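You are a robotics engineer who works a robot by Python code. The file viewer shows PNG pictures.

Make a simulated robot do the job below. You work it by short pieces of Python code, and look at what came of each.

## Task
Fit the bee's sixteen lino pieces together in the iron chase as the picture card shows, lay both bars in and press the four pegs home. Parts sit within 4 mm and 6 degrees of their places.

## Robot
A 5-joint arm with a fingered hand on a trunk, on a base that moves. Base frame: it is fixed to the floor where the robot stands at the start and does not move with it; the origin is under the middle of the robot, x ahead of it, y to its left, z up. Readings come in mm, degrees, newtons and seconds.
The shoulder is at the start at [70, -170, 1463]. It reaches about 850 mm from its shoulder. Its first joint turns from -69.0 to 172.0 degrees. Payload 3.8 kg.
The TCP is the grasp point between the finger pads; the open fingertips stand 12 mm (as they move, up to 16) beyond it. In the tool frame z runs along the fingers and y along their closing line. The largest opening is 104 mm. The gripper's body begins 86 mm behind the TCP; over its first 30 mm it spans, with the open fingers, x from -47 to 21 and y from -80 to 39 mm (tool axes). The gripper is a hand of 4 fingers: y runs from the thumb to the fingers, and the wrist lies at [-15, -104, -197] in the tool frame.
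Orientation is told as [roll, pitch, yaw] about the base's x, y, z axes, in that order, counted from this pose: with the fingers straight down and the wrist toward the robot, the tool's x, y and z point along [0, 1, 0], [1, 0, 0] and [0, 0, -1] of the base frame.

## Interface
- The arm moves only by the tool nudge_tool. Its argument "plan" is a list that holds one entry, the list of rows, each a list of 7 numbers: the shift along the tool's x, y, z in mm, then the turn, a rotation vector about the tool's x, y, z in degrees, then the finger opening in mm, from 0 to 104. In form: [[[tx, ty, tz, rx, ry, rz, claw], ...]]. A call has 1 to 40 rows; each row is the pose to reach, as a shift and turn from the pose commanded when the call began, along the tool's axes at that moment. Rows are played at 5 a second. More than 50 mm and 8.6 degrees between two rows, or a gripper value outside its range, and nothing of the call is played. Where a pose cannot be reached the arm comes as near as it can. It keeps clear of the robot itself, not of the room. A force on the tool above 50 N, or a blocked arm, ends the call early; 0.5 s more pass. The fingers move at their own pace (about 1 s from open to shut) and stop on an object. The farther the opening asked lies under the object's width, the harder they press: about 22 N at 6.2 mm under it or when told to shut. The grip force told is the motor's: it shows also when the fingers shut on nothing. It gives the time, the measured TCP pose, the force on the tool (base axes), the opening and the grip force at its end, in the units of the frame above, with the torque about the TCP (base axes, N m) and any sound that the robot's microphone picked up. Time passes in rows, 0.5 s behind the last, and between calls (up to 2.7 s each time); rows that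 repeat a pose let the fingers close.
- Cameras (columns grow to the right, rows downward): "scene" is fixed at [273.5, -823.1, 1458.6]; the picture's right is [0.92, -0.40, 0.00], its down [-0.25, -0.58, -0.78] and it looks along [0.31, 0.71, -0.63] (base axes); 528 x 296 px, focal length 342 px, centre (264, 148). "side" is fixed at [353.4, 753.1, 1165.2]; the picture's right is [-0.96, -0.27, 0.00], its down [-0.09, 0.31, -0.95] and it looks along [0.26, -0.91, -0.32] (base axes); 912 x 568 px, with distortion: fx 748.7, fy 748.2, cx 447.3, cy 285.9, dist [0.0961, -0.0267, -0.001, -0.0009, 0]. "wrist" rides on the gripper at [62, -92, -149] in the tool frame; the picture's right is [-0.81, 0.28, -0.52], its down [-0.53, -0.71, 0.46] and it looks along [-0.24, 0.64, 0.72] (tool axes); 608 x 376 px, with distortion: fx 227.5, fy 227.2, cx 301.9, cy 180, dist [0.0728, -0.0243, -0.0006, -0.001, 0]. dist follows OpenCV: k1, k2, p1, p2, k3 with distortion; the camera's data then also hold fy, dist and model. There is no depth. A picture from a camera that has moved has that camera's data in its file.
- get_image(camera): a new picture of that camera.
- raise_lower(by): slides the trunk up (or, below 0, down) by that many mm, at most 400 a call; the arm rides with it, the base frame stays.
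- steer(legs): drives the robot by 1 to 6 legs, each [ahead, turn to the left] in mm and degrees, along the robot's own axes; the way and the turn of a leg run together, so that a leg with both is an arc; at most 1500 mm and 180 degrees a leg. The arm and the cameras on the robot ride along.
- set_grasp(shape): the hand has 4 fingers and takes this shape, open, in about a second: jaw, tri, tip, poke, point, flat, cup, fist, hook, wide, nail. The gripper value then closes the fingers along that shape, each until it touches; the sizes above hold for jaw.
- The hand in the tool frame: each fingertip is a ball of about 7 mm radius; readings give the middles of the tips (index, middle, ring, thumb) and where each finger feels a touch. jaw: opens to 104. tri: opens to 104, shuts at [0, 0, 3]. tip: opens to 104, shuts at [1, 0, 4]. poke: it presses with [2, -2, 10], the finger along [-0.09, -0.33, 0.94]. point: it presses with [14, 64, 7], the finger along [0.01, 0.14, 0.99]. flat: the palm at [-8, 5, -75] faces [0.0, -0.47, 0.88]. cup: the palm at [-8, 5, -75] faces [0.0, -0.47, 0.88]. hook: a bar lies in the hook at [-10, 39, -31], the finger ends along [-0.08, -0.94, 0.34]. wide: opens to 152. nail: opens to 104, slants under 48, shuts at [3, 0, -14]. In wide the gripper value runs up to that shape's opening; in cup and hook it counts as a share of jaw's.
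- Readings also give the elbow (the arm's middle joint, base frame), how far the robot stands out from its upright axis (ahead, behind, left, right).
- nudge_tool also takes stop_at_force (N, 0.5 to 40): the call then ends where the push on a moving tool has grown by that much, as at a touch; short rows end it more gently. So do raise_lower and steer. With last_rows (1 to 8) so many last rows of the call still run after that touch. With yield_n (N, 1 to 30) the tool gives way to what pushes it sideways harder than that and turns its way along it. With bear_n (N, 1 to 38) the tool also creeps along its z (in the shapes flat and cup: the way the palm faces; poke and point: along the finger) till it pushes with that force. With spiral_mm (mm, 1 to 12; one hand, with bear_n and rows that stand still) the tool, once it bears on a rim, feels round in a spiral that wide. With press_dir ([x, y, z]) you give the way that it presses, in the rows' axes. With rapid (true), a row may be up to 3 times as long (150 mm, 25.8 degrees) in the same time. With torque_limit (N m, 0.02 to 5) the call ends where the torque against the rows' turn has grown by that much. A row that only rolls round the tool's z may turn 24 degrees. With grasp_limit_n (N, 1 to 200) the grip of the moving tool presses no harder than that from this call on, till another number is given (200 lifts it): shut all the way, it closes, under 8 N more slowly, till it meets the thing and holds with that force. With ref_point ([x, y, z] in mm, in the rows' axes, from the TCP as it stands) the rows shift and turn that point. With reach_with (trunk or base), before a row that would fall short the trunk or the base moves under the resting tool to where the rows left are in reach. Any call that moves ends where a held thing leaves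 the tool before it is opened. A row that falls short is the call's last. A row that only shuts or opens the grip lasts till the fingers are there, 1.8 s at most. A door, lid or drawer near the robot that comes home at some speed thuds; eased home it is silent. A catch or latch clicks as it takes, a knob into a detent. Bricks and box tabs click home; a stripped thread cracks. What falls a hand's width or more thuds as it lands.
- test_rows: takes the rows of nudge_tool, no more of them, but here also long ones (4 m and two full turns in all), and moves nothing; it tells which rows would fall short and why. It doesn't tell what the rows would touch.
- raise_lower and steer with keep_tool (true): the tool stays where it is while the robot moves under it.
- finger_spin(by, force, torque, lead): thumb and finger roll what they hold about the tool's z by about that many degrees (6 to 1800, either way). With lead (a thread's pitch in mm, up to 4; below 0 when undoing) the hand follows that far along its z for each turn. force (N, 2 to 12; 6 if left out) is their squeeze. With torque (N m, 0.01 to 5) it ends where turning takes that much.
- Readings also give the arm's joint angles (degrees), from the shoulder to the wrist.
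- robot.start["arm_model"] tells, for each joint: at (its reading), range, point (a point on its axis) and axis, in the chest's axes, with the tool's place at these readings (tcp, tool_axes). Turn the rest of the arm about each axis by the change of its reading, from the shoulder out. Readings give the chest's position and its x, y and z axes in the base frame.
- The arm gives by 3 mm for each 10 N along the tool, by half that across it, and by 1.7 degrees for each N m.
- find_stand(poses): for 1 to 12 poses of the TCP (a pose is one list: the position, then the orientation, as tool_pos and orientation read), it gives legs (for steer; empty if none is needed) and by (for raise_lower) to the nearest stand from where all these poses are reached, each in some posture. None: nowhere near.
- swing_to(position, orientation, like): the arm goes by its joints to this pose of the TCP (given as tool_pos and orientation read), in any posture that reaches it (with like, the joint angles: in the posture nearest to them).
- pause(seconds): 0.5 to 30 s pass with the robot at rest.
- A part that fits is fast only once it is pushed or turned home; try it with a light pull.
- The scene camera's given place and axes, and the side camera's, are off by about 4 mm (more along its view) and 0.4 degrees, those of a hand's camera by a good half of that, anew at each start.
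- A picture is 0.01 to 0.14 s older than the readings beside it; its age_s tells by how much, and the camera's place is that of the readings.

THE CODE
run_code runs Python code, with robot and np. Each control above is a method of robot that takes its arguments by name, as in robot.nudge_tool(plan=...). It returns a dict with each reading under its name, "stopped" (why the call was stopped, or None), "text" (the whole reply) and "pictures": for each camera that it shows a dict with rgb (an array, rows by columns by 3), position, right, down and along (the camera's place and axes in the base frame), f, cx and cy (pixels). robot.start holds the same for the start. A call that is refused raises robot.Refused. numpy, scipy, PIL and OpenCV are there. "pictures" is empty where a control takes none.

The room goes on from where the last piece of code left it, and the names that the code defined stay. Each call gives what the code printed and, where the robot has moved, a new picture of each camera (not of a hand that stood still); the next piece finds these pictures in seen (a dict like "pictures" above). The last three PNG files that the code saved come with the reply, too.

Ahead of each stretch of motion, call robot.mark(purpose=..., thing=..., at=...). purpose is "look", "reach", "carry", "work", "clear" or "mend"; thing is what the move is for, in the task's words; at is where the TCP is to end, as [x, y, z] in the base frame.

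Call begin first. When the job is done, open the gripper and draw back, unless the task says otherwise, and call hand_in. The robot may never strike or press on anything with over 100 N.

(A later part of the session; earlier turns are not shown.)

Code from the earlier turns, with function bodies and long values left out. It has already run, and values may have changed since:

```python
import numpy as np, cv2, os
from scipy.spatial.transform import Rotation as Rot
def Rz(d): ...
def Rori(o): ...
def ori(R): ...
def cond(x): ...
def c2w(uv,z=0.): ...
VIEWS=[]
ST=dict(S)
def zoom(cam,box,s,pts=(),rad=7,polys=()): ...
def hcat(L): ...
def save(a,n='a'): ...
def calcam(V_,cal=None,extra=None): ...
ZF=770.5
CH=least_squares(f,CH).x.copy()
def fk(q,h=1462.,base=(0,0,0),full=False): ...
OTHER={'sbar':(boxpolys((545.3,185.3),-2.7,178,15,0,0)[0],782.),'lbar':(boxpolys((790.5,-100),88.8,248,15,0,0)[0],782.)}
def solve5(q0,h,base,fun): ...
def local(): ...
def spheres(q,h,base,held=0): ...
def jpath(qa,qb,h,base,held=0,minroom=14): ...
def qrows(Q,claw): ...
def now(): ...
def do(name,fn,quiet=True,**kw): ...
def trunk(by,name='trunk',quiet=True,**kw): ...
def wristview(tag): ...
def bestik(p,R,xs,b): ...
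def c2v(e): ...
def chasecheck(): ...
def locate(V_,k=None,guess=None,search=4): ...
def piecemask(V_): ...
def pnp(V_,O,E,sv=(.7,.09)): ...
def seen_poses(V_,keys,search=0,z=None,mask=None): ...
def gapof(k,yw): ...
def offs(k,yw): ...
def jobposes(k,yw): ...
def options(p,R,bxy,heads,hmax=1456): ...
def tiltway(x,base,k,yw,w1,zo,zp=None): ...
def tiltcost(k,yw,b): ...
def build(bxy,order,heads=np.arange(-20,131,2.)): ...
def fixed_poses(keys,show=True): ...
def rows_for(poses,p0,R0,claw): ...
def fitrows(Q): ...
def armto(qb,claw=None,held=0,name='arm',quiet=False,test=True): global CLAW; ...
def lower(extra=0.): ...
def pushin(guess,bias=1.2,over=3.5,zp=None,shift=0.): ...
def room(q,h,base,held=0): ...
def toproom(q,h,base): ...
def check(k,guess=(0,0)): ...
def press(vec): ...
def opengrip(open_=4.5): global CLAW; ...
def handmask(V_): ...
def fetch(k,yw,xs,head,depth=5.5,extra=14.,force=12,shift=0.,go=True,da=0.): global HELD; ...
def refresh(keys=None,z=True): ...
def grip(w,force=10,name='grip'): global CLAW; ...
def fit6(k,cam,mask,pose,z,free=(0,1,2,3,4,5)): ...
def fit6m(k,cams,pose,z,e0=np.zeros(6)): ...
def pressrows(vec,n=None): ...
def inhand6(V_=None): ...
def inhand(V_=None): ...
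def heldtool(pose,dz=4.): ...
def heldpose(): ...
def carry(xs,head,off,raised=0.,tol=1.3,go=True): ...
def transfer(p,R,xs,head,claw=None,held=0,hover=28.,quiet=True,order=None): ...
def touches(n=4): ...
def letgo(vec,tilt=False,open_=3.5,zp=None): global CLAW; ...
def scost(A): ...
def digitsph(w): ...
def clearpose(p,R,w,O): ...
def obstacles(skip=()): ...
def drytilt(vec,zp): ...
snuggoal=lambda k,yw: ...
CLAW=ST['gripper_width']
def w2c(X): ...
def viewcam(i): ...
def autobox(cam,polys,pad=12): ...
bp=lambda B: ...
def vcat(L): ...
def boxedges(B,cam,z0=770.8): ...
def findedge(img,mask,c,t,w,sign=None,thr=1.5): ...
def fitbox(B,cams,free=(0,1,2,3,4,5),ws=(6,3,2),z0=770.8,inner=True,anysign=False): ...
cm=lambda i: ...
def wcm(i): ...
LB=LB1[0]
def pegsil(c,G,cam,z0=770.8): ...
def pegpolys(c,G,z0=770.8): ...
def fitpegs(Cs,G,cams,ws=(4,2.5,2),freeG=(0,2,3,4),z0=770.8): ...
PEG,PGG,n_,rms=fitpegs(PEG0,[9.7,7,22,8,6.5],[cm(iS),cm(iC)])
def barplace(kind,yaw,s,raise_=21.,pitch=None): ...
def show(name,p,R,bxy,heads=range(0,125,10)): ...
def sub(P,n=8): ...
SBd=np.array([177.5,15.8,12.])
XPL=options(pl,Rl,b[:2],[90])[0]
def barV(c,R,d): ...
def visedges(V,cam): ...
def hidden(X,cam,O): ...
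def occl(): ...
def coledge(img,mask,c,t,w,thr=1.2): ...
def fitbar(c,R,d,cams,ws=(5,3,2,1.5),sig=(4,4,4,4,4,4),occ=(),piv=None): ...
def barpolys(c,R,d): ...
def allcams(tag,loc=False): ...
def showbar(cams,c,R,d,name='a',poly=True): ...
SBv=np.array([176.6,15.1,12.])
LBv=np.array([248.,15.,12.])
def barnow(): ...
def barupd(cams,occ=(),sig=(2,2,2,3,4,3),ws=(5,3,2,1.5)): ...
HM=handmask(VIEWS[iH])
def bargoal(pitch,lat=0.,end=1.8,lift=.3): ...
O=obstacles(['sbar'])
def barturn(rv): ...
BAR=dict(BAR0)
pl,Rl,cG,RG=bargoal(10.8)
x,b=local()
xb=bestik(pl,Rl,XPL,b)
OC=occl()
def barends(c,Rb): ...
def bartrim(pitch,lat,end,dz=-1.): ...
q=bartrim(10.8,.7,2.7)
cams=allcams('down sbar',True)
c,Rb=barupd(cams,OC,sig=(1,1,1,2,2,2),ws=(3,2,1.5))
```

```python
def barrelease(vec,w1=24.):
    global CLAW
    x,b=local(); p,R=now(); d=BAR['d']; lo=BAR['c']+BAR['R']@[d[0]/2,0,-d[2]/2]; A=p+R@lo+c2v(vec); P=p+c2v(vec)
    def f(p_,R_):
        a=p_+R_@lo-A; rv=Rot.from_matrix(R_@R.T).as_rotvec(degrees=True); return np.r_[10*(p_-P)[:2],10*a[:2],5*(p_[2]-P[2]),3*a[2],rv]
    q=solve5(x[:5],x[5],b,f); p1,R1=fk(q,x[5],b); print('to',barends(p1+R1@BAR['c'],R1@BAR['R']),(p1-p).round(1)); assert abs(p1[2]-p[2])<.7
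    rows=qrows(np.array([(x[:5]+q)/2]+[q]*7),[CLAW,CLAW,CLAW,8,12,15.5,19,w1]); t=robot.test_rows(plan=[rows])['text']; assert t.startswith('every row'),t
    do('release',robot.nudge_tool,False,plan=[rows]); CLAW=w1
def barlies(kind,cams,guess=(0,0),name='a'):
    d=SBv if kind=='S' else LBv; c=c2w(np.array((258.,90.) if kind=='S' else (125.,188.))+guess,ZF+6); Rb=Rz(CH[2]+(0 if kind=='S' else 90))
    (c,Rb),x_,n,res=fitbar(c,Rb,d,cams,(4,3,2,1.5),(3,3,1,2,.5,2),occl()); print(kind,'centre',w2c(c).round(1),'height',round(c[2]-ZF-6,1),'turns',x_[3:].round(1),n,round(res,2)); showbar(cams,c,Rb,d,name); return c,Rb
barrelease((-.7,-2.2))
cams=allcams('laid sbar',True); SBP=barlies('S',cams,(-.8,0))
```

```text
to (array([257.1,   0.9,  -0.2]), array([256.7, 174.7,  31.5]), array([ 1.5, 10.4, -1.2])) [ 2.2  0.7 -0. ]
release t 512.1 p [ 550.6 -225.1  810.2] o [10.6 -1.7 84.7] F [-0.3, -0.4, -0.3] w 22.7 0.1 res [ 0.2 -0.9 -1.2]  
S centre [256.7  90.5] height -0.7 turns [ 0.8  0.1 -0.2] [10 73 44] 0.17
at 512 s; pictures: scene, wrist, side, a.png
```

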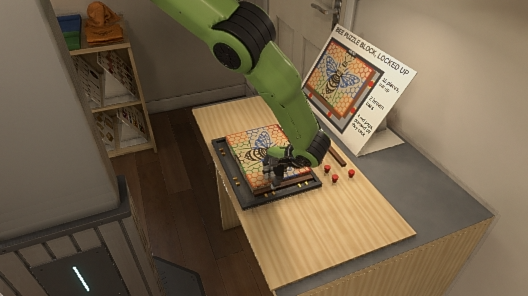

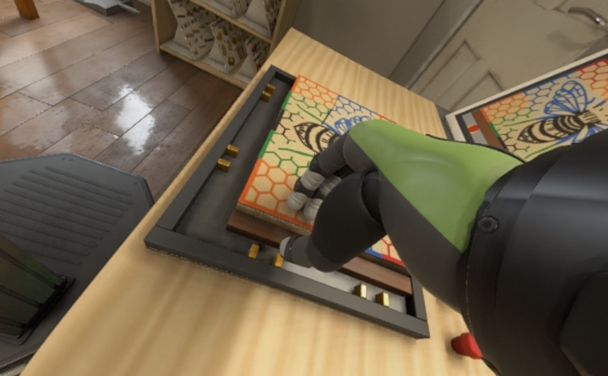

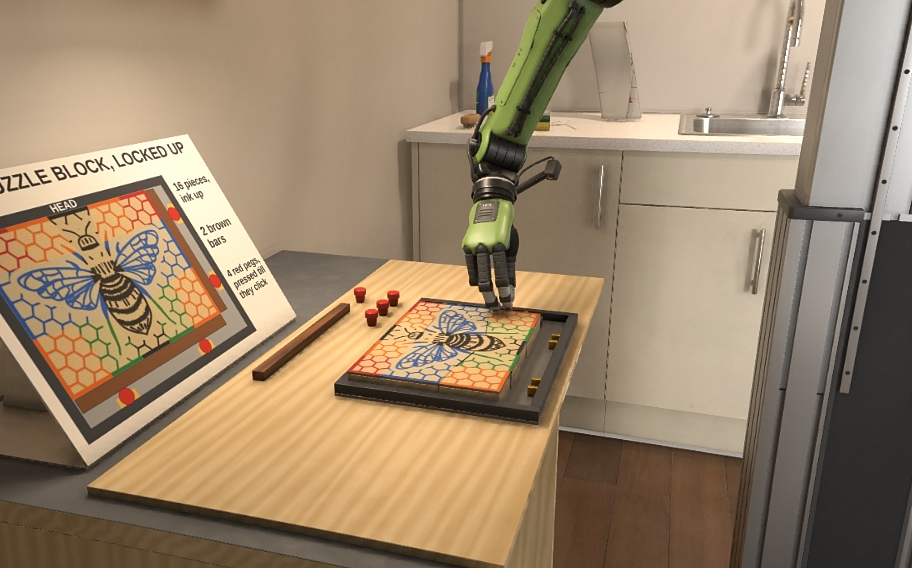

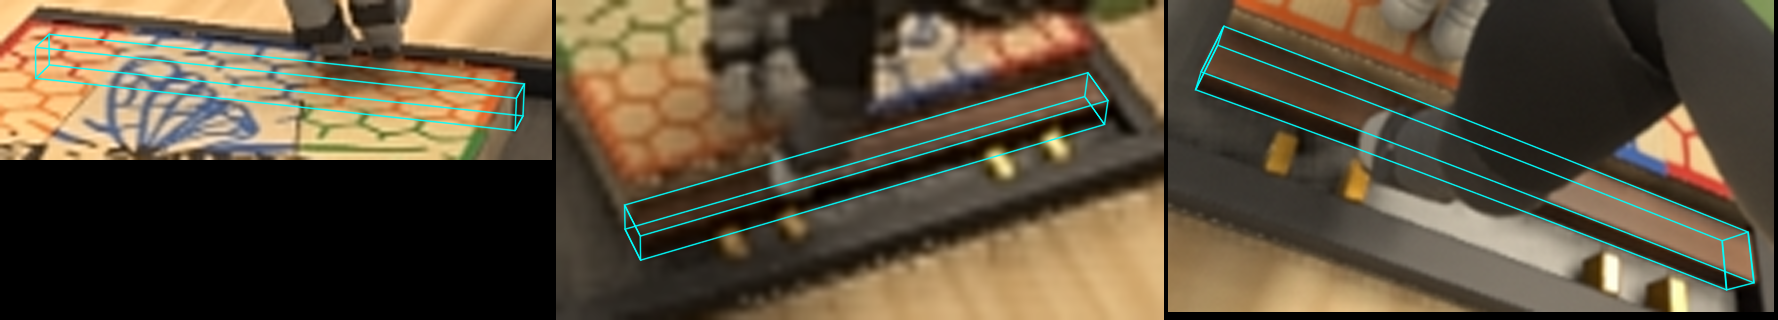

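```python
OTHER['sbar']=(barV(*SBP,SBd)[4:],ZF+12); x,b=local(); print(x,b)
axL=Rz(LB[2])[:,0]; pgL=np.r_[LB[:2],782.6]-axL*58; RgL=Rori([0,0,LB[2]-90])
plL,RlL=barplace('L',-3,182,24.)
print(pgL,plL,ori(RlL))
def summ(p,R,bxy,heads=range(10,125,5),cmax=.75):
    o=options(p,R,bxy,heads); o=o[o[:,7]<cmax]; return ' '.join('%d(%.1f)'%(a[6],a[7]) for a in o)
import time; t0=time.time()
for bxy in [(74,-167),(74,-260),(50,-215),(35,-240),(25,-201),(20,-167),(10,-215)]:
    print(bxy,'\n  pick',summ(pgL,RgL,bxy,cmax=1.1),'\n  place',summ(plL,RlL,bxy),time.time()-t0)
```

```text
[ -56.6    38.7    46.6    51.6    48.9  1416.05] [  74.52 -166.14   89.98]
[ 792.63 -151.61  782.6 ] [ 488.34 -149.79  810.95] [-7.57 -0.4  -4.04]
(74, -167) 
  pick 35(0.7) 40(0.9) 110(0.4) 
  place  0.0711824893951416
(74, -260) 
  pick 45(0.5) 50(0.6) 55(0.7) 60(0.9) 
  place 80(0.4) 85(0.3) 90(0.4) 95(0.4) 100(0.4) 105(0.4) 0.15049409866333008
(50, -215) 
  pick 40(0.6) 45(0.8) 
  place 70(0.4) 75(0.3) 80(0.3) 85(0.3) 90(0.3) 0.2214372158050537
(35, -240) 
  pick 40(0.6) 45(0.7) 50(0.9) 
  place 70(0.4) 75(0.3) 80(0.3) 85(0.3) 90(0.3) 95(0.4) 100(0.4) 105(0.4) 0.2977783679962158
(25, -201) 
  pick 35(0.7) 40(0.8) 
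  place 60(0.5) 65(0.4) 70(0.3) 75(0.3) 80(0.3) 85(0.3) 0.37143492698669434
(20, -167) 
  pick 30(0.8) 35(1.0) 
  place 55(0.4) 60(0.4) 65(0.3) 70(0.3) 75(0.3) 0.44100260734558105
(10, -215) 
  pick 40(0.8) 45(1.0) 
  place 60(0.4) 65(0.4) 70(0.3) 75(0.3) 80(0.3) 85(0.3) 90(0.4) 95(0.4) 0.5144619941711426
at 512 s; pictures: none, as the robot has not moved
```

```python
PSL=[(274.2,40.),(274.2,140.),(194.,204.2),(56.,204.2)]
for bxy in [(45,-246),(52,-255),(40,-262)]:
    print(bxy,'\n  pick L',summ(pgL,RgL,bxy,range(30,70,3),cmax=1.1),'\n  place L',summ(plL,RlL,bxy))
    if bxy!=(45,-246): continue
    for i,uv in enumerate(PSL):
        for yaw in((0,) if i<2 else (90,-90)): print('  slot',i,yaw,summ(c2w(np.array(uv),796.),Rori([0,0,yaw-1]),bxy))
    for i in range(4):
        for yaw in(0,30,60,90): print('  peg',i,yaw,summ(np.r_[PEG[i],791.],Rori([0,0,yaw]),bxy))
```

```text
(45, -246) 
  pick L 42(0.6) 45(0.6) 48(0.7) 51(0.8) 54(1.0) 
  place L 70(0.4) 75(0.4) 80(0.3) 85(0.3) 90(0.3) 95(0.4) 100(0.4) 105(0.4)
  slot 0 0 35(0.5) 40(0.4) 45(0.4) 50(0.4) 55(0.4) 60(0.5) 65(0.5) 70(0.5) 75(0.7)
  slot 1 0 45(0.4) 50(0.4) 55(0.3) 60(0.5)
  slot 2 90 40(0.3) 45(0.2) 50(0.2) 55(0.2) 60(0.2) 65(0.2) 70(0.2) 75(0.2) 80(0.2) 85(0.2) 90(0.2)
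  slot 2 -90 65(0.6)
  slot 3 90 55(0.3) 60(0.2) 65(0.3) 70(0.3) 75(0.3) 80(0.2) 85(0.2) 90(0.2) 95(0.2) 100(0.2)
  slot 3 -90 
  peg 0 0 40(0.5) 45(0.6) 50(0.6) 55(0.7)
  peg 0 30 40(0.2) 65(0.3) 70(0.3) 75(0.3) 80(0.3) 85(0.3) 90(0.3) 95(0.3) 110(0.4) 115(0.4)
  peg 0 60 40(0.4) 45(0.3) 50(0.2) 55(0.2) 65(0.2) 70(0.2) 75(0.2) 80(0.2) 85(0.2) 90(0.2) 95(0.2) 110(0.3) 115(0.4)
  peg 0 90 45(0.7) 50(0.4) 55(0.3) 60(0.2) 65(0.2) 70(0.2) 75(0.2) 80(0.2) 85(0.2) 95(0.3) 110(0.5)
  peg 1 0 35(0.6) 40(0.7)
  peg 1 30 40(0.2) 45(0.2) 50(0.2) 55(0.2) 60(0.2) 65(0.3) 70(0.3) 75(0.3) 80(0.2) 85(0.3) 90(0.3) 105(0.4) 110(0.4)
  peg 1 60 35(0.5) 40(0.3) 45(0.2) 50(0.2) 55(0.2) 65(0.2) 70(0.2) 75(0.2) 80(0.2) 85(0.2) 90(0.2) 95(0.3) 110(0.4)
  peg 1 90 45(0.4) 50(0.3) 55(0.2) 60(0.2) 65(0.2) 70(0.2) 75(0.2) 80(0.2) 85(0.3) 95(0.4)
  peg 2 0 90(0.5)
  peg 2 30 35(0.2) 40(0.2) 45(0.2) 50(0.2) 55(0.2) 60(0.2) 65(0.2) 70(0.2) 75(0.2) 80(0.3) 85(0.3) 90(0.3) 105(0.3)
  peg 2 60 35(0.4) 40(0.3) 45(0.2) 50(0.2) 55(0.2) 65(0.2) 70(0.2) 75(0.2) 80(0.2) 85(0.2) 90(0.3) 105(0.3)
  peg 2 90 40(0.6) 45(0.3) 50(0.2) 55(0.2) 60(0.2) 65(0.3) 70(0.3) 75(0.3) 80(0.3) 85(0.3)
  peg 3 0 105(0.4)
  peg 3 30 35(0.2) 40(0.2) 45(0.2) 50(0.2) 55(0.2) 60(0.2) 65(0.2) 70(0.2) 75(0.2) 80(0.2) 85(0.3) 90(0.3) 105(0.3)
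  peg 3 60 40(0.4) 45(0.3) 50(0.2) 55(0.2) 65(0.2) 70(0.2) 75(0.2) 80(0.3) 85(0.3) 100(0.5)
  peg 3 90 50(0.5) 55(0.4) 60(0.3) 65(0.4) 70(0.4) 75(0.4) 80(0.5)
(52, -255) 
  pick L 42(0.6) 45(0.6) 48(0.6) 51(0.7) 54(0.8) 57(1.0) 
  place L 75(0.4) 80(0.3) 85(0.3) 90(0.3) 95(0.4) 100(0.4) 105(0.4) 110(0.5)
(40, -262) 
  pick L 45(0.6) 48(0.6) 51(0.7) 54(0.8) 57(1.0) 
  place L 70(0.5) 75(0.4) 80(0.3) 85(0.3) 90(0.3) 95(0.4) 100(0.4) 105(0.4) 110(0.5) 115(0.6) 120(0.6)
at 512 s; pictures: none, as the robot has not moved
```

```python
x,b=local(); xs=options(pgL,RgL,(45,-246),[50])[0]; print(xs)
hT=x[5]+848-now()[0][2]
for s in np.linspace(0,1,6):
    a=np.radians(90-40*s); Rr=-86/np.radians(-40); bb=np.r_[b[0]+Rr*(np.sin(a)-1),b[1]-Rr*np.cos(a),90-40*s]; X,r_=spheres(x[:5],hT,bb); print(bb.round(),round(room(x[:5],hT,bb)),round(toproom(x[:5],hT,bb)),fk(x[:5],hT,bb)[0].round(),X[:,1].min().round())
robot.mark(purpose='reach',thing='the long bar',at=pgL.round().tolist())
trunk(hT-x[5],'up',False)
do('turn',robot.steer,False,legs=[[-86,-40]]); assert not ST['stopped']
x,b=local(); xb=bestik(pgL,RgL,xs,b); print(x,b,xb,cond(xb)); Q,info=jpath(x[:5],xb[:5],x[5],b); print(info,[fk(q,x[5],b)[0].round().tolist() for q in Q[::3]])
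```

```text
[  28.4    27.93   38.89  -41.58   43.19 1341.86   50.      0.74]
[  75. -166.   90.] 35 239 [ 551. -225.  848.] -340.0
[  73. -183.   82.] 35 269 [ 537. -308.  848.] -427.0
[  70. -200.   74.] 35 306 [ 511. -388.  848.] -509.0
[  64. -216.   66.] 35 342 [ 475. -464.  848.] -585.0
[  56. -231.   58.] 35 389 [ 428. -534.  848.] -653.0
[  46. -245.   50.] 37 446 [ 373. -596.  848.] -711.0
up t 513.2 p [ 549.5 -225.1  847.6] o [10.5 -1.7 84.6] F [0.3, -0.5, -0.8] w 22.7 0.0 res [-0.9 -0.7  0. ]  
turn t 515.5 p [ 372.4 -595.8  848.3] o [10.5 -1.8 44.7] F [0.2, 0.9, -0.1] w 22.7 0.1 res [ 2.9 -1.5  1. ]  
[ -56.4    38.5    46.4    51.5    48.8  1455.51] [  45.38 -245.21   50.09] [  28.37   27.96   38.37  -41.07   43.29 1343.98] 0.7518893956325793
{'room': 13, 'tilt': 13, 'length': 639, 'rows': 18} [[381.0, -583.0, 846.0], [444.0, -495.0, 834.0], [524.0, -410.0, 831.0], [620.0, -344.0, 838.0], [719.0, -285.0, 853.0], [786.0, -195.0, 879.0]]
at 516 s; pictures: scene, wrist, side
```

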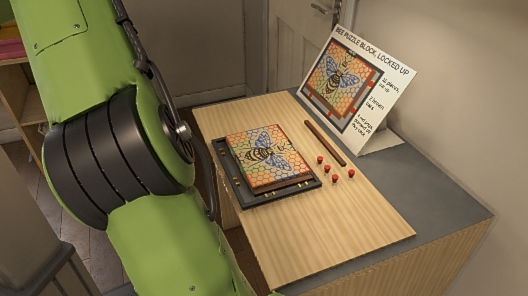

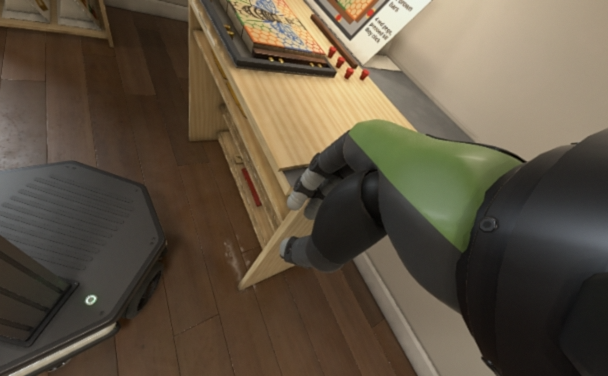

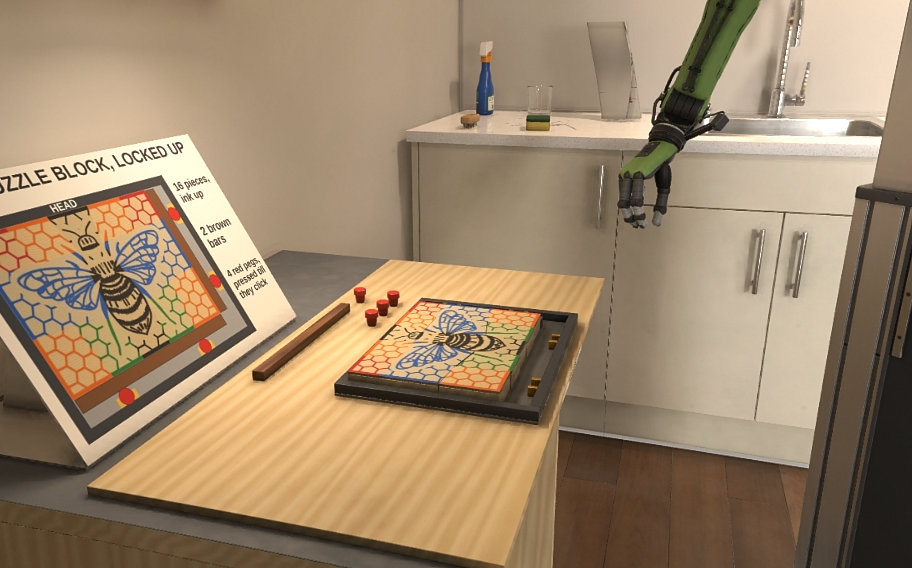

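```python
refresh(); cs=[cm(len(VIEWS)-2),cm(len(VIEWS)-1)]; SBP=barlies('S',cs,(-1,0),'b'); print(fitbox(LB,cs,ws=(3,2))); print(clearpose(pgL,RgL,32,obstacles(['lbar'])))
transfer(pgL,RgL,xb,50.09,claw=32.)
V_=wristview('hover lbar'); cam,e,_=locate(V_); print(e.round(2)); p,R=now(); print(RgL.T@(p-pgL),ori(R))
r=fitbox(LB,[(calcam(V_),handmask(V_))],free=(0,1,2),ws=(3,2)); print(r,LB)
```

```text
redL [-1.1, -0.9, 0.0]; otL [-1.3, -0.8, 0.2]; head [-1.7, -1.0, -0.2]; otR [-2.1, -0.9, 0.0]; redR [-2.3, -0.8, 0.4]; boL [-1.2, -1.2, -0.1]; wingL [-1.6, -0.9, 0.1]; thorax [-2.0, -0.7, -0.1]; abd [-1.9, -0.5, -0.3]; wingR [-2.1, -0.4, -0.1]; boR [-1.5, -1.1, 0.1]; obL [-1.1, -0.8, -0.0]; grL [-1.3, 0.9, 0.1]; tail [-1.7, -0.9, 0.0]; grR [-2.2, 0.3, 0.0]; obR [-2.3, -1.3, 0.2]; 
S centre [257.   90.2] height -0.5 turns [ 1.2  0.1 -0.3] [ 5 85] 0.14
(array([793.66, -93.63,  88.99, 248.05,  14.85,  11.83]), 113, 0.2520096691934008)
[(-4.9, 'floor'), (-3.9, 'floor')]
arm t 519.7 {'room': 13, 'tilt': 13, 'length': 639, 'rows': 18} 18 dq 0.6
[0. 0. 0. 0. 0. 0.]
[ -0.49  -0.28 -29.  ] [-0.21  0.   -0.95]
(array([794.68, -93.59,  89.08, 248.05,  14.84,  11.84]), 28, 0.9424133267477651) [793.65 -93.62  88.98 248.05  14.84  11.84]
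at 521 s; pictures: scene, wrist, side, b.png
```

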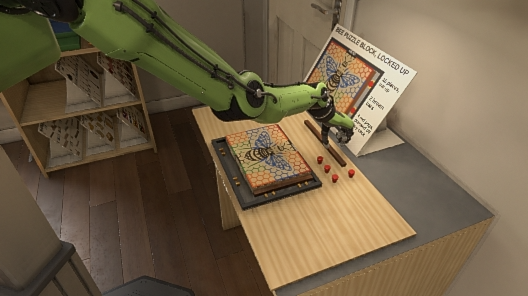

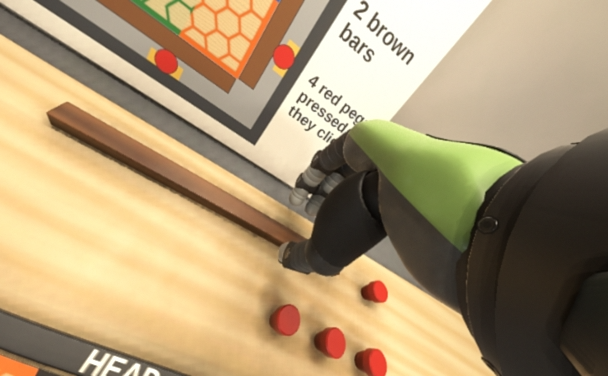

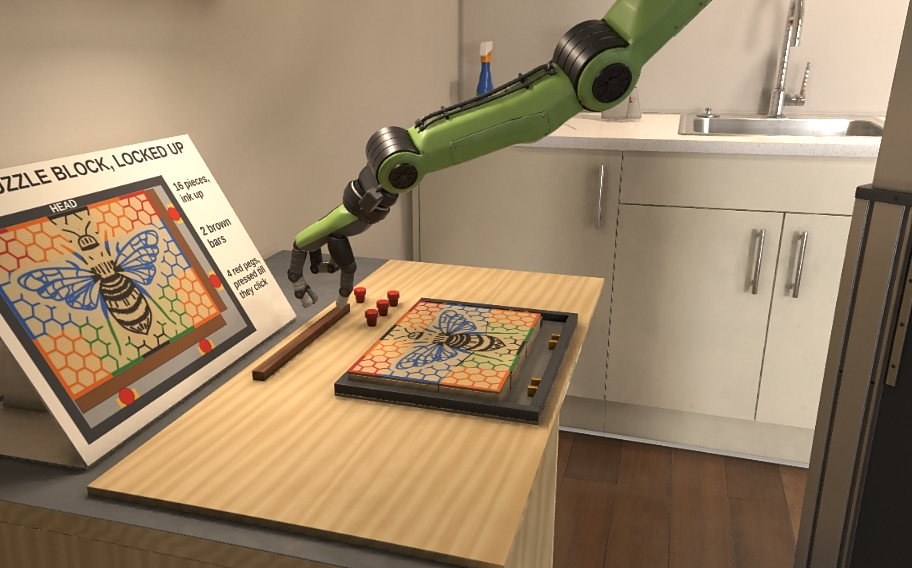

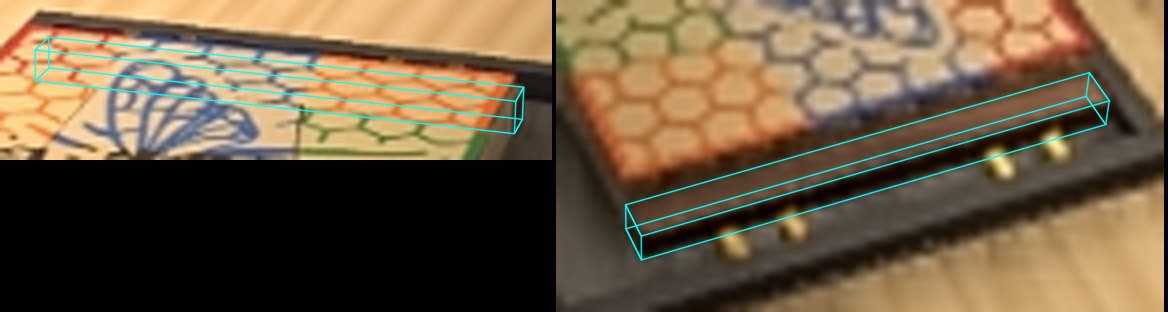

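```python
trunk(782.5-now()[0][2],'onto',False,stop_at_force=2.5)
grip(16,15); print(ST.get('touch'),ST['fingertips'])
cams=allcams('held lbar'); iH=len(VIEWS)-1
r=fitbox(LB,cams,free=(0,1,2),ws=(7,4,2.5,2)); print(r)
p,R=now(); BAR=dict(kind='L',d=LBv,c=R.T@(np.r_[r[0][:2],776.8]-p),R=R.T@Rz(r[0][2])); BAR0=dict(BAR); c,Rb=barnow(); showbar(cams,c,Rb,LBv); print(BAR['c'])
```

```text
onto t 523.5 p [ 792.  -152.8  780.9] o [-0.2  0.1 -0.9] F [-0.2, 0.6, -0.2] w 31.1 0.0 res [ 0.6 -0.9  0.2]  
grip t 525.0 p [ 791.9 -152.8  780.9] o [-0.2  0.1 -0.9] F [0.5, 0.0, -0.1] w 12.2 15.0 res [ 0.2 -0.7  0.1]  
[[8.6, 7.6, 4.4], [-7.5, 8.1, 2.9], None, [-0.2, -7.1, 3.7]] [[9.4, 12.6, 3.5], [-8.2, 12.8, 2.8], [-24.5, -7.5, -59.9], [0.1, -11.4, 1.8]]
(array([792.28, -94.3 ,  89.42, 248.05,  14.84,  11.84]), 99, 0.25539575806126175)
[58.48 -0.47  3.96]
at 525 s; pictures: scene, wrist, side, a.png
```

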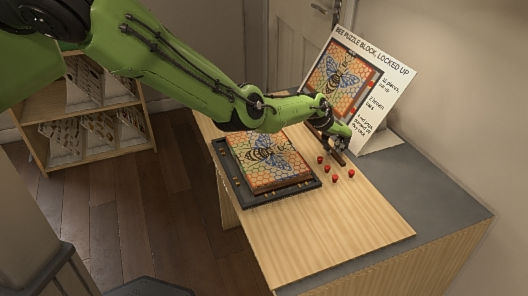

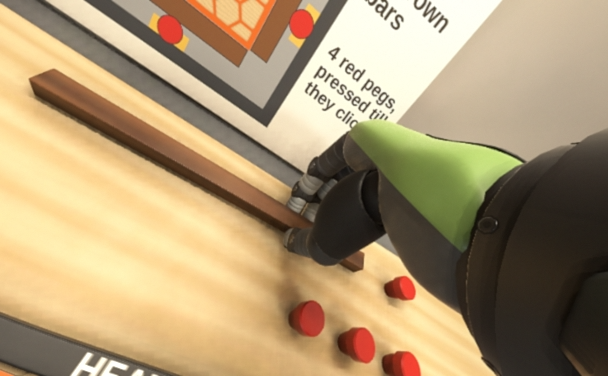

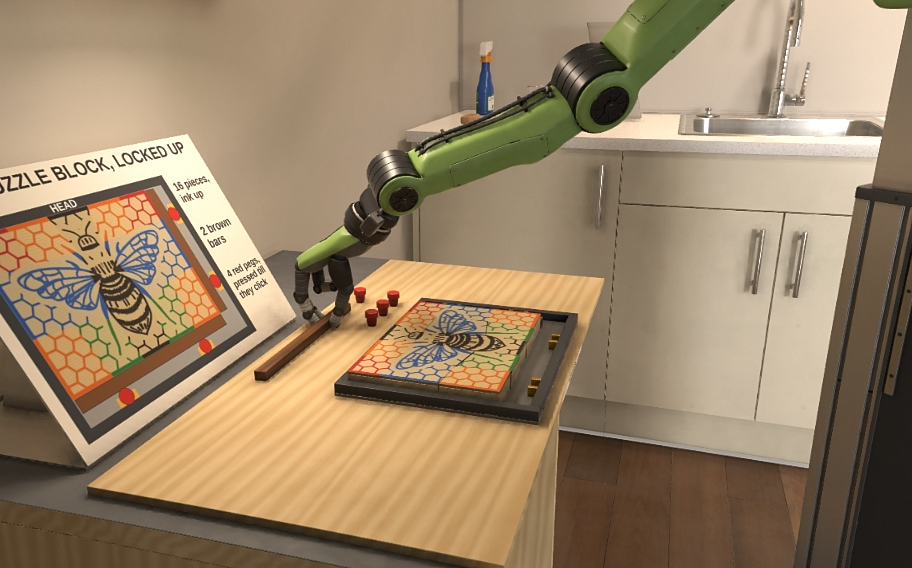

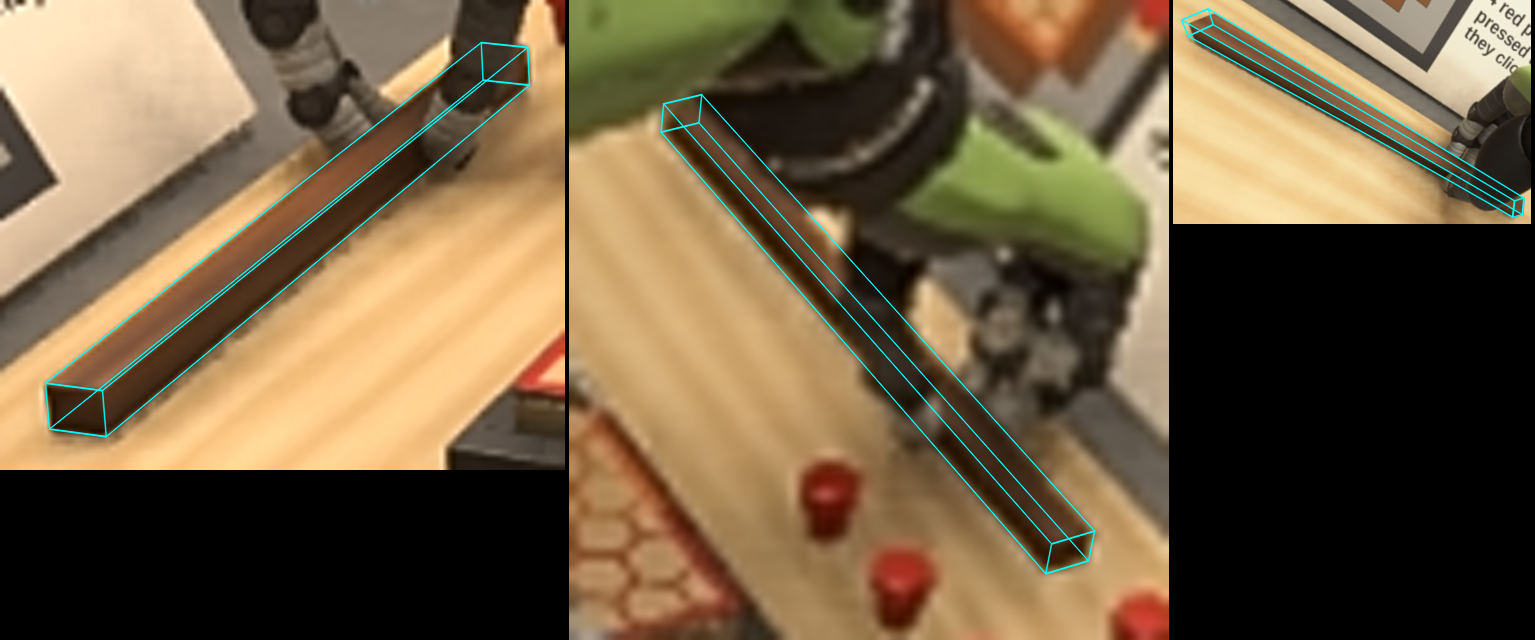

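```python
O=obstacles(['lbar'])
for pt in(6.5,7,7.5,8,8.5):
    pl,Rl,_,_=bargoal(pt,0,2.4); print(pt,pl.round(1),ori(Rl).round(1),clearpose(pl,Rl,13,O),clearpose(pl,Rl,22,O))
pl,Rl,cG,RG=bargoal(8.,0,2.4); x,b=local(); OP=options(pl,Rl,b[:2],[68,70,72,75,78]); print(OP.round(1),x)
for xo in OP[[0,2]]:
  for order in('arm','base'):
    hT=max(x[5]+870-now()[0][2],xo[5]+870-pl[2]); bb=b if order=='arm' else np.r_[b[:2],xo[6]]; Q,info=jpath(x[:5],xo[:5],hT,bb,1); Z=[]
    for q in Q:
        p_,R_=fk(q,hT,bb); V=barV(p_+R_@BAR['c'],R_@BAR['R'],BAR['d']); Z.append((V[:,2].min(),V[:,0].max(),p_[2]))
    print(xo[6],order,round(hT),info,np.min(Z,0).round(),np.max(Z,0).round(),round(toproom(x[:5],hT,b)),round(toproom(x[:5],hT,np.r_[b[:2],xo[6]])))
```

```text
6.5 [ 488.4 -150.3  805.8] [-6.7  0.1 -1.3] [(-4.3, 'grR'), (9.2, 'g2')] [(-4.3, 'grR'), (9.2, 'wB')]
7 [ 488.4 -150.1  807.3] [-7.2  0.1 -1.3] [(-2.8, 'grR'), (10.8, 'g2')] [(-2.8, 'grR'), (10.8, 'wB')]
7.5 [ 488.4 -149.8  808.9] [-7.7  0.1 -1.3] [(-1.3, 'grR'), (12.4, 'g2')] [(-1.3, 'grR'), (12.4, 'wB')]
8 [ 488.5 -149.5  810.5] [-8.2  0.1 -1.3] [(0.2, 'grR'), (13.9, 'g2')] [(0.2, 'grR'), (13.9, 'wB')]
8.5 [ 488.5 -149.2  812. ] [-8.7  0.1 -1.3] [(1.7, 'grR'), (15.5, 'g2')] [(1.7, 'grR'), (15.5, 'wB')]
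[[ -28.6   43.1  137.4 -109.2   87.9 1221.2   68.     0.5]
 [ -32.2   44.1  135.1 -105.6   92.1 1238.2   70.     0.4]
 [ -35.3   45.   133.  -102.4   96.  1253.4   72.     0.4]
 [ -39.4   45.9  130.   -98.3  101.4 1273.3   75.     0.3]
 [ -43.    46.6  127.3  -94.6  106.3 1290.5   78.     0.3]] [  28.3    27.9    38.3   -41.     43.1  1343.46]
68.0 arm 1433 {'room': 40, 'tilt': 8, 'length': 360, 'rows': 13} [862. 562. 872.] [ 986.  801. 1022.] 120 156
68.0 base 1433 {'room': 40, 'tilt': 8, 'length': 360, 'rows': 13} [862. 499. 872.] [ 986.  749. 1022.] 120 156
72.0 arm 1433 {'room': 40, 'tilt': 8, 'length': 365, 'rows': 13} [861. 570. 872.] [954. 801. 990.] 120 178
72.0 base 1433 {'room': 40, 'tilt': 8, 'length': 365, 'rows': 13} [861. 499. 872.] [954. 729. 990.] 120 178
at 525 s; pictures: none, as the robot has not moved
```

```python
pl,Rl,cG,RG=bargoal(7.9,0,2.4); XPL=OP[2]
robot.mark(purpose='carry',thing='the long bar',at=pl.round().tolist())
trunk(855-now()[0][2],'up',False); print(ST.get('touch'))
HM=handmask(VIEWS[iH]); cams=allcams('lifted lbar'); cams[2]=(cams[2][0],HM); c,Rb=barupd(cams,sig=(1,1,1,2,3,2),ws=(6,4,3,2,1.5)); print(BAR['c'],Rot.from_matrix(Rb).as_euler('xyz',degrees=True)); showbar(cams,c,Rb,BAR['d'])
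```

```text
up t 526.5 p [ 792.  -152.7  856.2] o [-0.3  0.1 -0.9] F [-0.3, 0.1, -0.1] w 11.1 14.9 res [ 0.2  0.1 -0.7]  
[[8.7, 7.7, 4.0], [-7.4, 7.2, 2.7], None, [0.2, -7.6, 2.9]]
bar moved in the hand [ 0.5 -0.3 -1.4  1.3  3.2 -0.6] [57 63 58] 0.29
[58.89  0.35  8.63] [ 1.26  3.32 88.78]
at 526 s; pictures: scene, wrist, side, a.png
```

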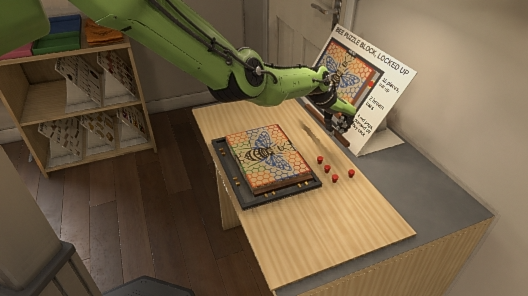

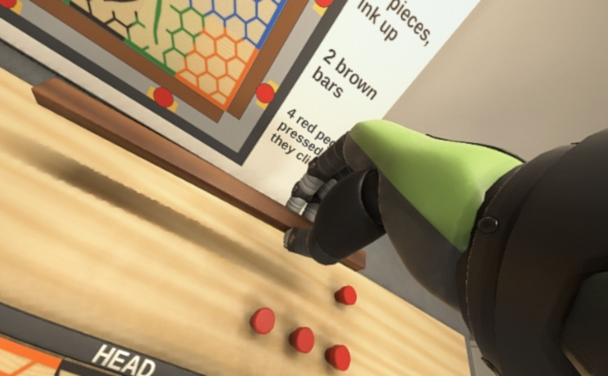

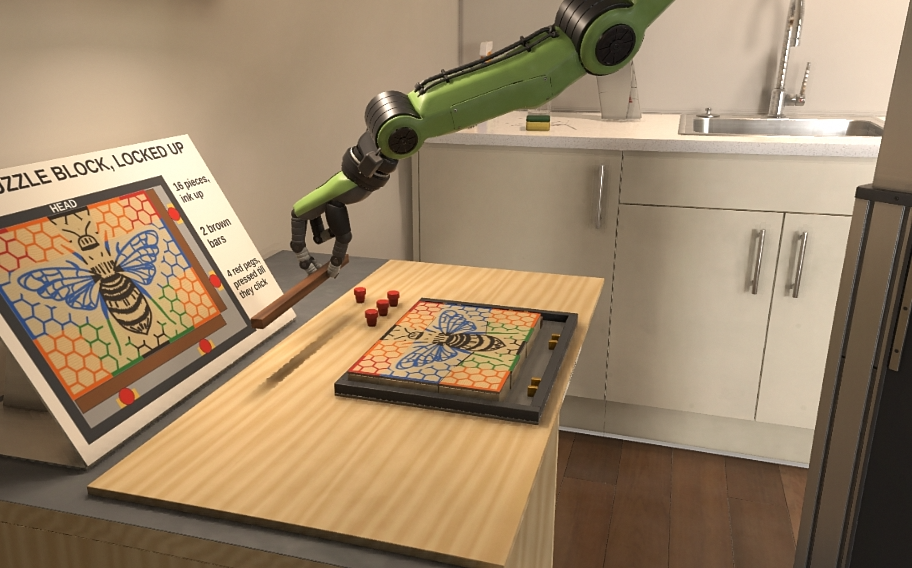

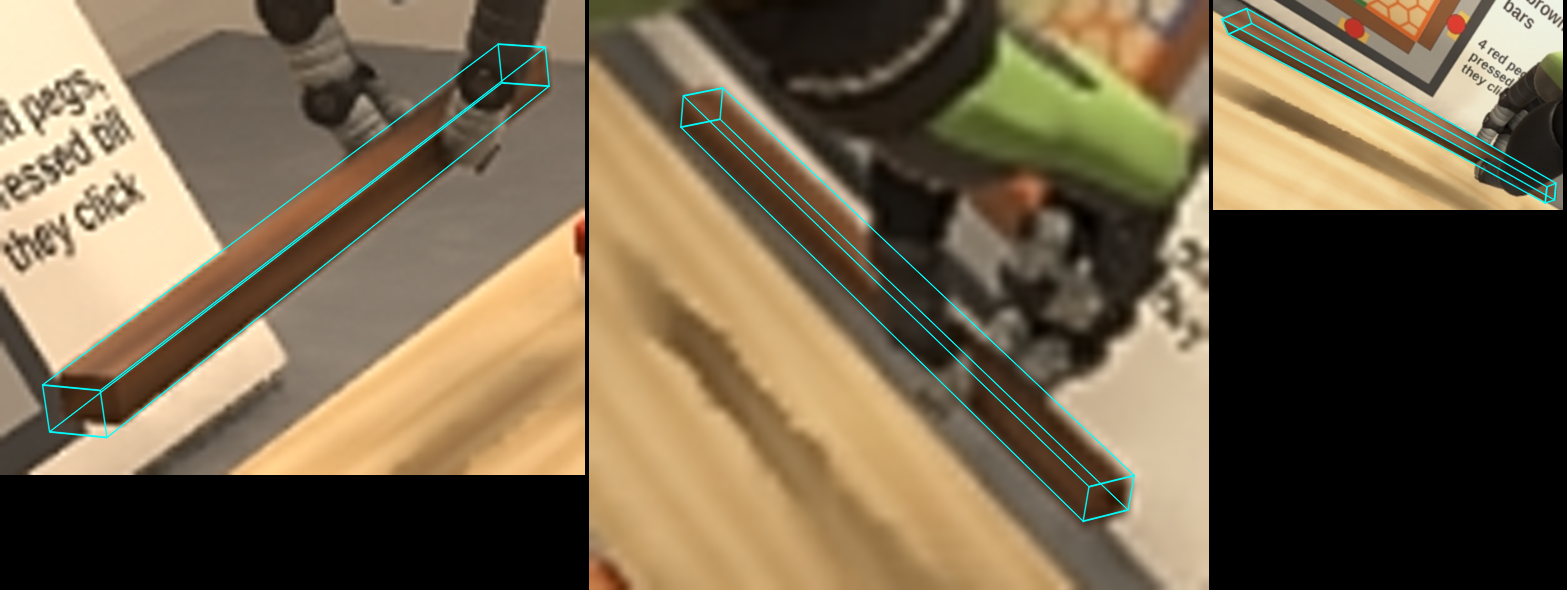

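```python
c0,Rb0=barnow(); p,R=now()
for dl in(0,-4,-8,-12):
    (c,Rb),x_,n,res=fitbar(c0+Rb0[:,0]*dl,Rb0,LBv,cams,(4,3,2,1.5),(3,2,2,2,3,2),(),p); print(dl,x_.round(1),n,round(res,3),(R.T@(c-p)).round(1),Rot.from_matrix(Rb).as_euler('xyz',degrees=True).round(1))
    if dl==-8: cB,RB=c,Rb
showbar(cams,cB,RB,LBv); camH=calcam(VIEWS[iH]); camN=cams[2][0]; PN=barpolys(cB,RB,LBv)
save(vcat([hcat([zoom(camH,(20,55,110,125),7),zoom(camH,(275,190,375,280),6)]),hcat([zoom(camN,(20,55,110,125),7,polys=PN),zoom(camN,(275,190,375,280),6,polys=PN)])]),'b')
```

```text
0 [ 0.1 -0.1 -0.2  0.1 -0.1  0. ] [59 61 58] 0.287 [59.   0.4  8.8] [ 1.4  3.3 88.8]
-4 [ 4.6  0.1 -0.   0.1  0.2 -0.2] [58 60 58] 0.285 [59.4  0.4  8.8] [ 1.4  3.5 88.6]
-8 [ 2.8 -2.1 -2.6  0.1 -1.2  1. ] [63 58 49] 0.138 [53.7  1.5  9.9] [ 1.4  2.1 89.7]
-12 [ 4.  -1.9 -2.6 -0.4 -0.7  0.5] [66 53 44] 0.205 [50.8  1.8 10.2] [ 0.9  2.6 89.2]
at 526 s; pictures: a.png, b.png
```

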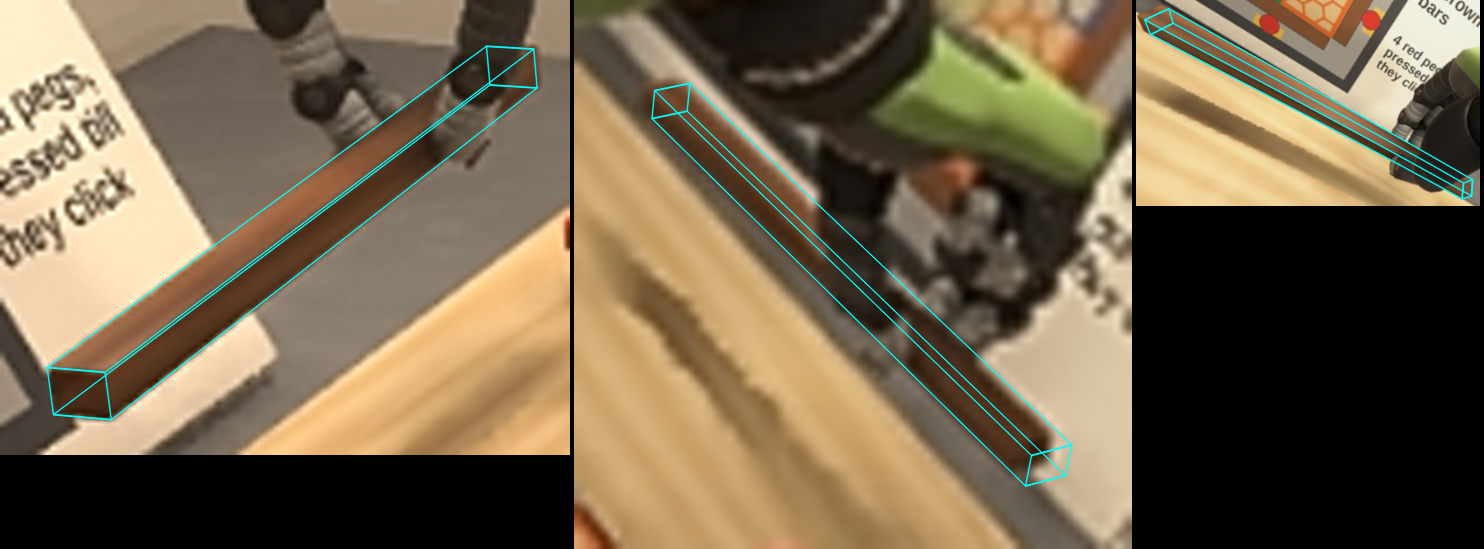

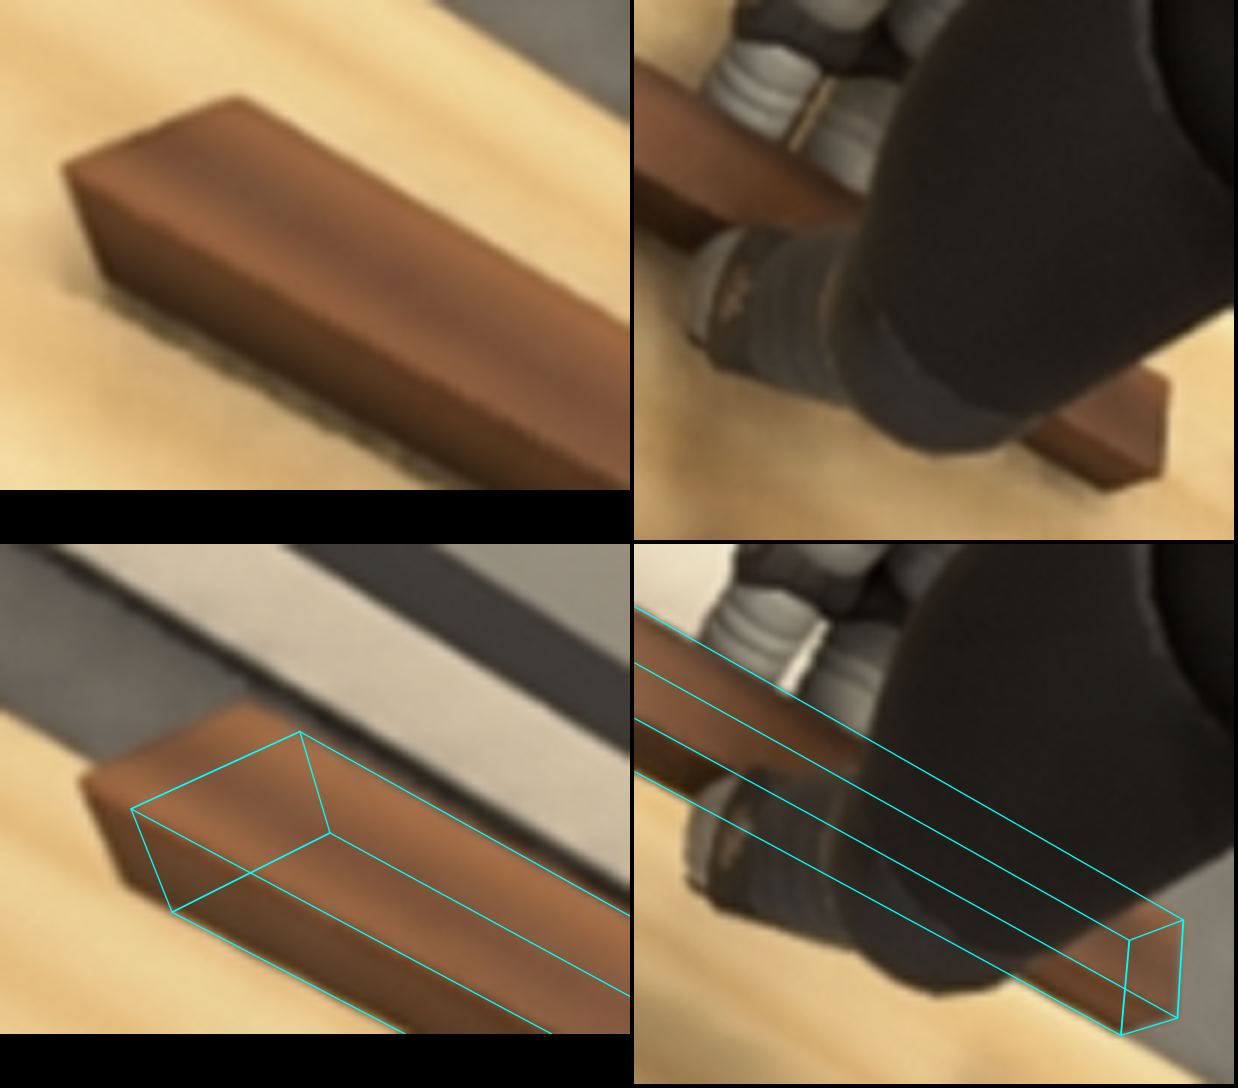

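```python
pl,Rl,cG,RG=bargoal(7.7,0,2.6); print(pl,ori(Rl),clearpose(pl,Rl,13,O)); x,b=local(); xb=bestik(pl,Rl,XPL,np.r_[b[:2],72.]); print(xb)
Q,info=jpath(x[:5],xb[:5],x[5],b,1); Z=[]
for q in Q:
    p_,R_=fk(q,x[5],b); V=barV(p_+R_@BAR['c'],R_@BAR['R'],BAR['d']); Z.append((V[:,2].min(),V[:,0].max(),p_[2]))
print(info,np.min(Z,0).round(),np.max(Z,0).round()); assert np.min(Z,0)[0]>825
armto(xb[:5],None,1)
do('turn',robot.steer,False,legs=[[0,float(72-b[2])]]); assert not ST['stopped']
x,b=local(); xb=bestik(pl,Rl,xb,b); print('off',(now()[0]-pl).round(1),(xb-x).round(1))
if np.linalg.norm(now()[0][:2]-pl[:2])>6: armto(xb[:5],None,1)
trunk(pl[2]+30-now()[0][2],'down',False); print(ST.get('touch'))
cams=allcams('over lbar',True); cams[2]=(cams[2][0],HM); OC=occl()
c,Rb=barupd(cams,OC,sig=(2,1.5,1.5,2,3,2),ws=(5,3,2,1.5)); showbar(cams,c,Rb,BAR['d'])
print(barends(c,Rb),barends(cG,RG)); print(locate(VIEWS[-1])[1].round(2))
```

```text
[ 488.05 -150.46  810.97] [-173.25    2.58  179.22] [(1.5, 'grR'), (14.0, 'g2')]
[ -39.76   49.28  135.97  -99.42  102.77 1243.48]
{'room': 26, 'tilt': 5, 'length': 369, 'rows': 13} [836. 569. 858.] [948. 803. 984.]
arm t 529.6 {'room': 26, 'tilt': 5, 'length': 369, 'rows': 13} 13 dq 0.3
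turn t 531.3 p [ 483.3 -138.   983.9] o [-70.4  84.5 -71.9] F [-0.5, -0.4, -0.7] w 11.1 14.5 res [  7.2 -29.6   0.2]  
off [ -4.8  12.4 172.9] [   8.6   -9.8   -7.   -12.1    8.  -148.9]
arm t 533.1 {'room': 130, 'tilt': 5, 'length': 29, 'rows': 7} 7 dq 0.2
down t 535.0 p [ 485.6 -160.8  841.8] o [-71.5  84.2 -95.7] F [0.1, -0.1, -0.9] w 10.9 14.6 res [ 1.8 -8.4  2.2]  
[[8.1, 8.1, 4.3], [-9.5, 8.1, 2.5], None, [-0.7, -6.7, 3.1]]
bar moved in the hand [ 0.8 -1.4 -1.   2.5  0.1 -0.4] [22 23 60] 0.31
(array([ 31.1, 104.9,  51.6]), array([256.1, 206.8,  73.9]), array([-86.9,   5.1,  64.6])) (array([  2.6, 189.6,   0.3]), array([248.4, 189.6,  33.5]), array([ 0. ,  7.7, 88.9]))
[0. 0. 0. 0. 0. 0.]
at 535 s; pictures: scene, wrist, side, a.png
```

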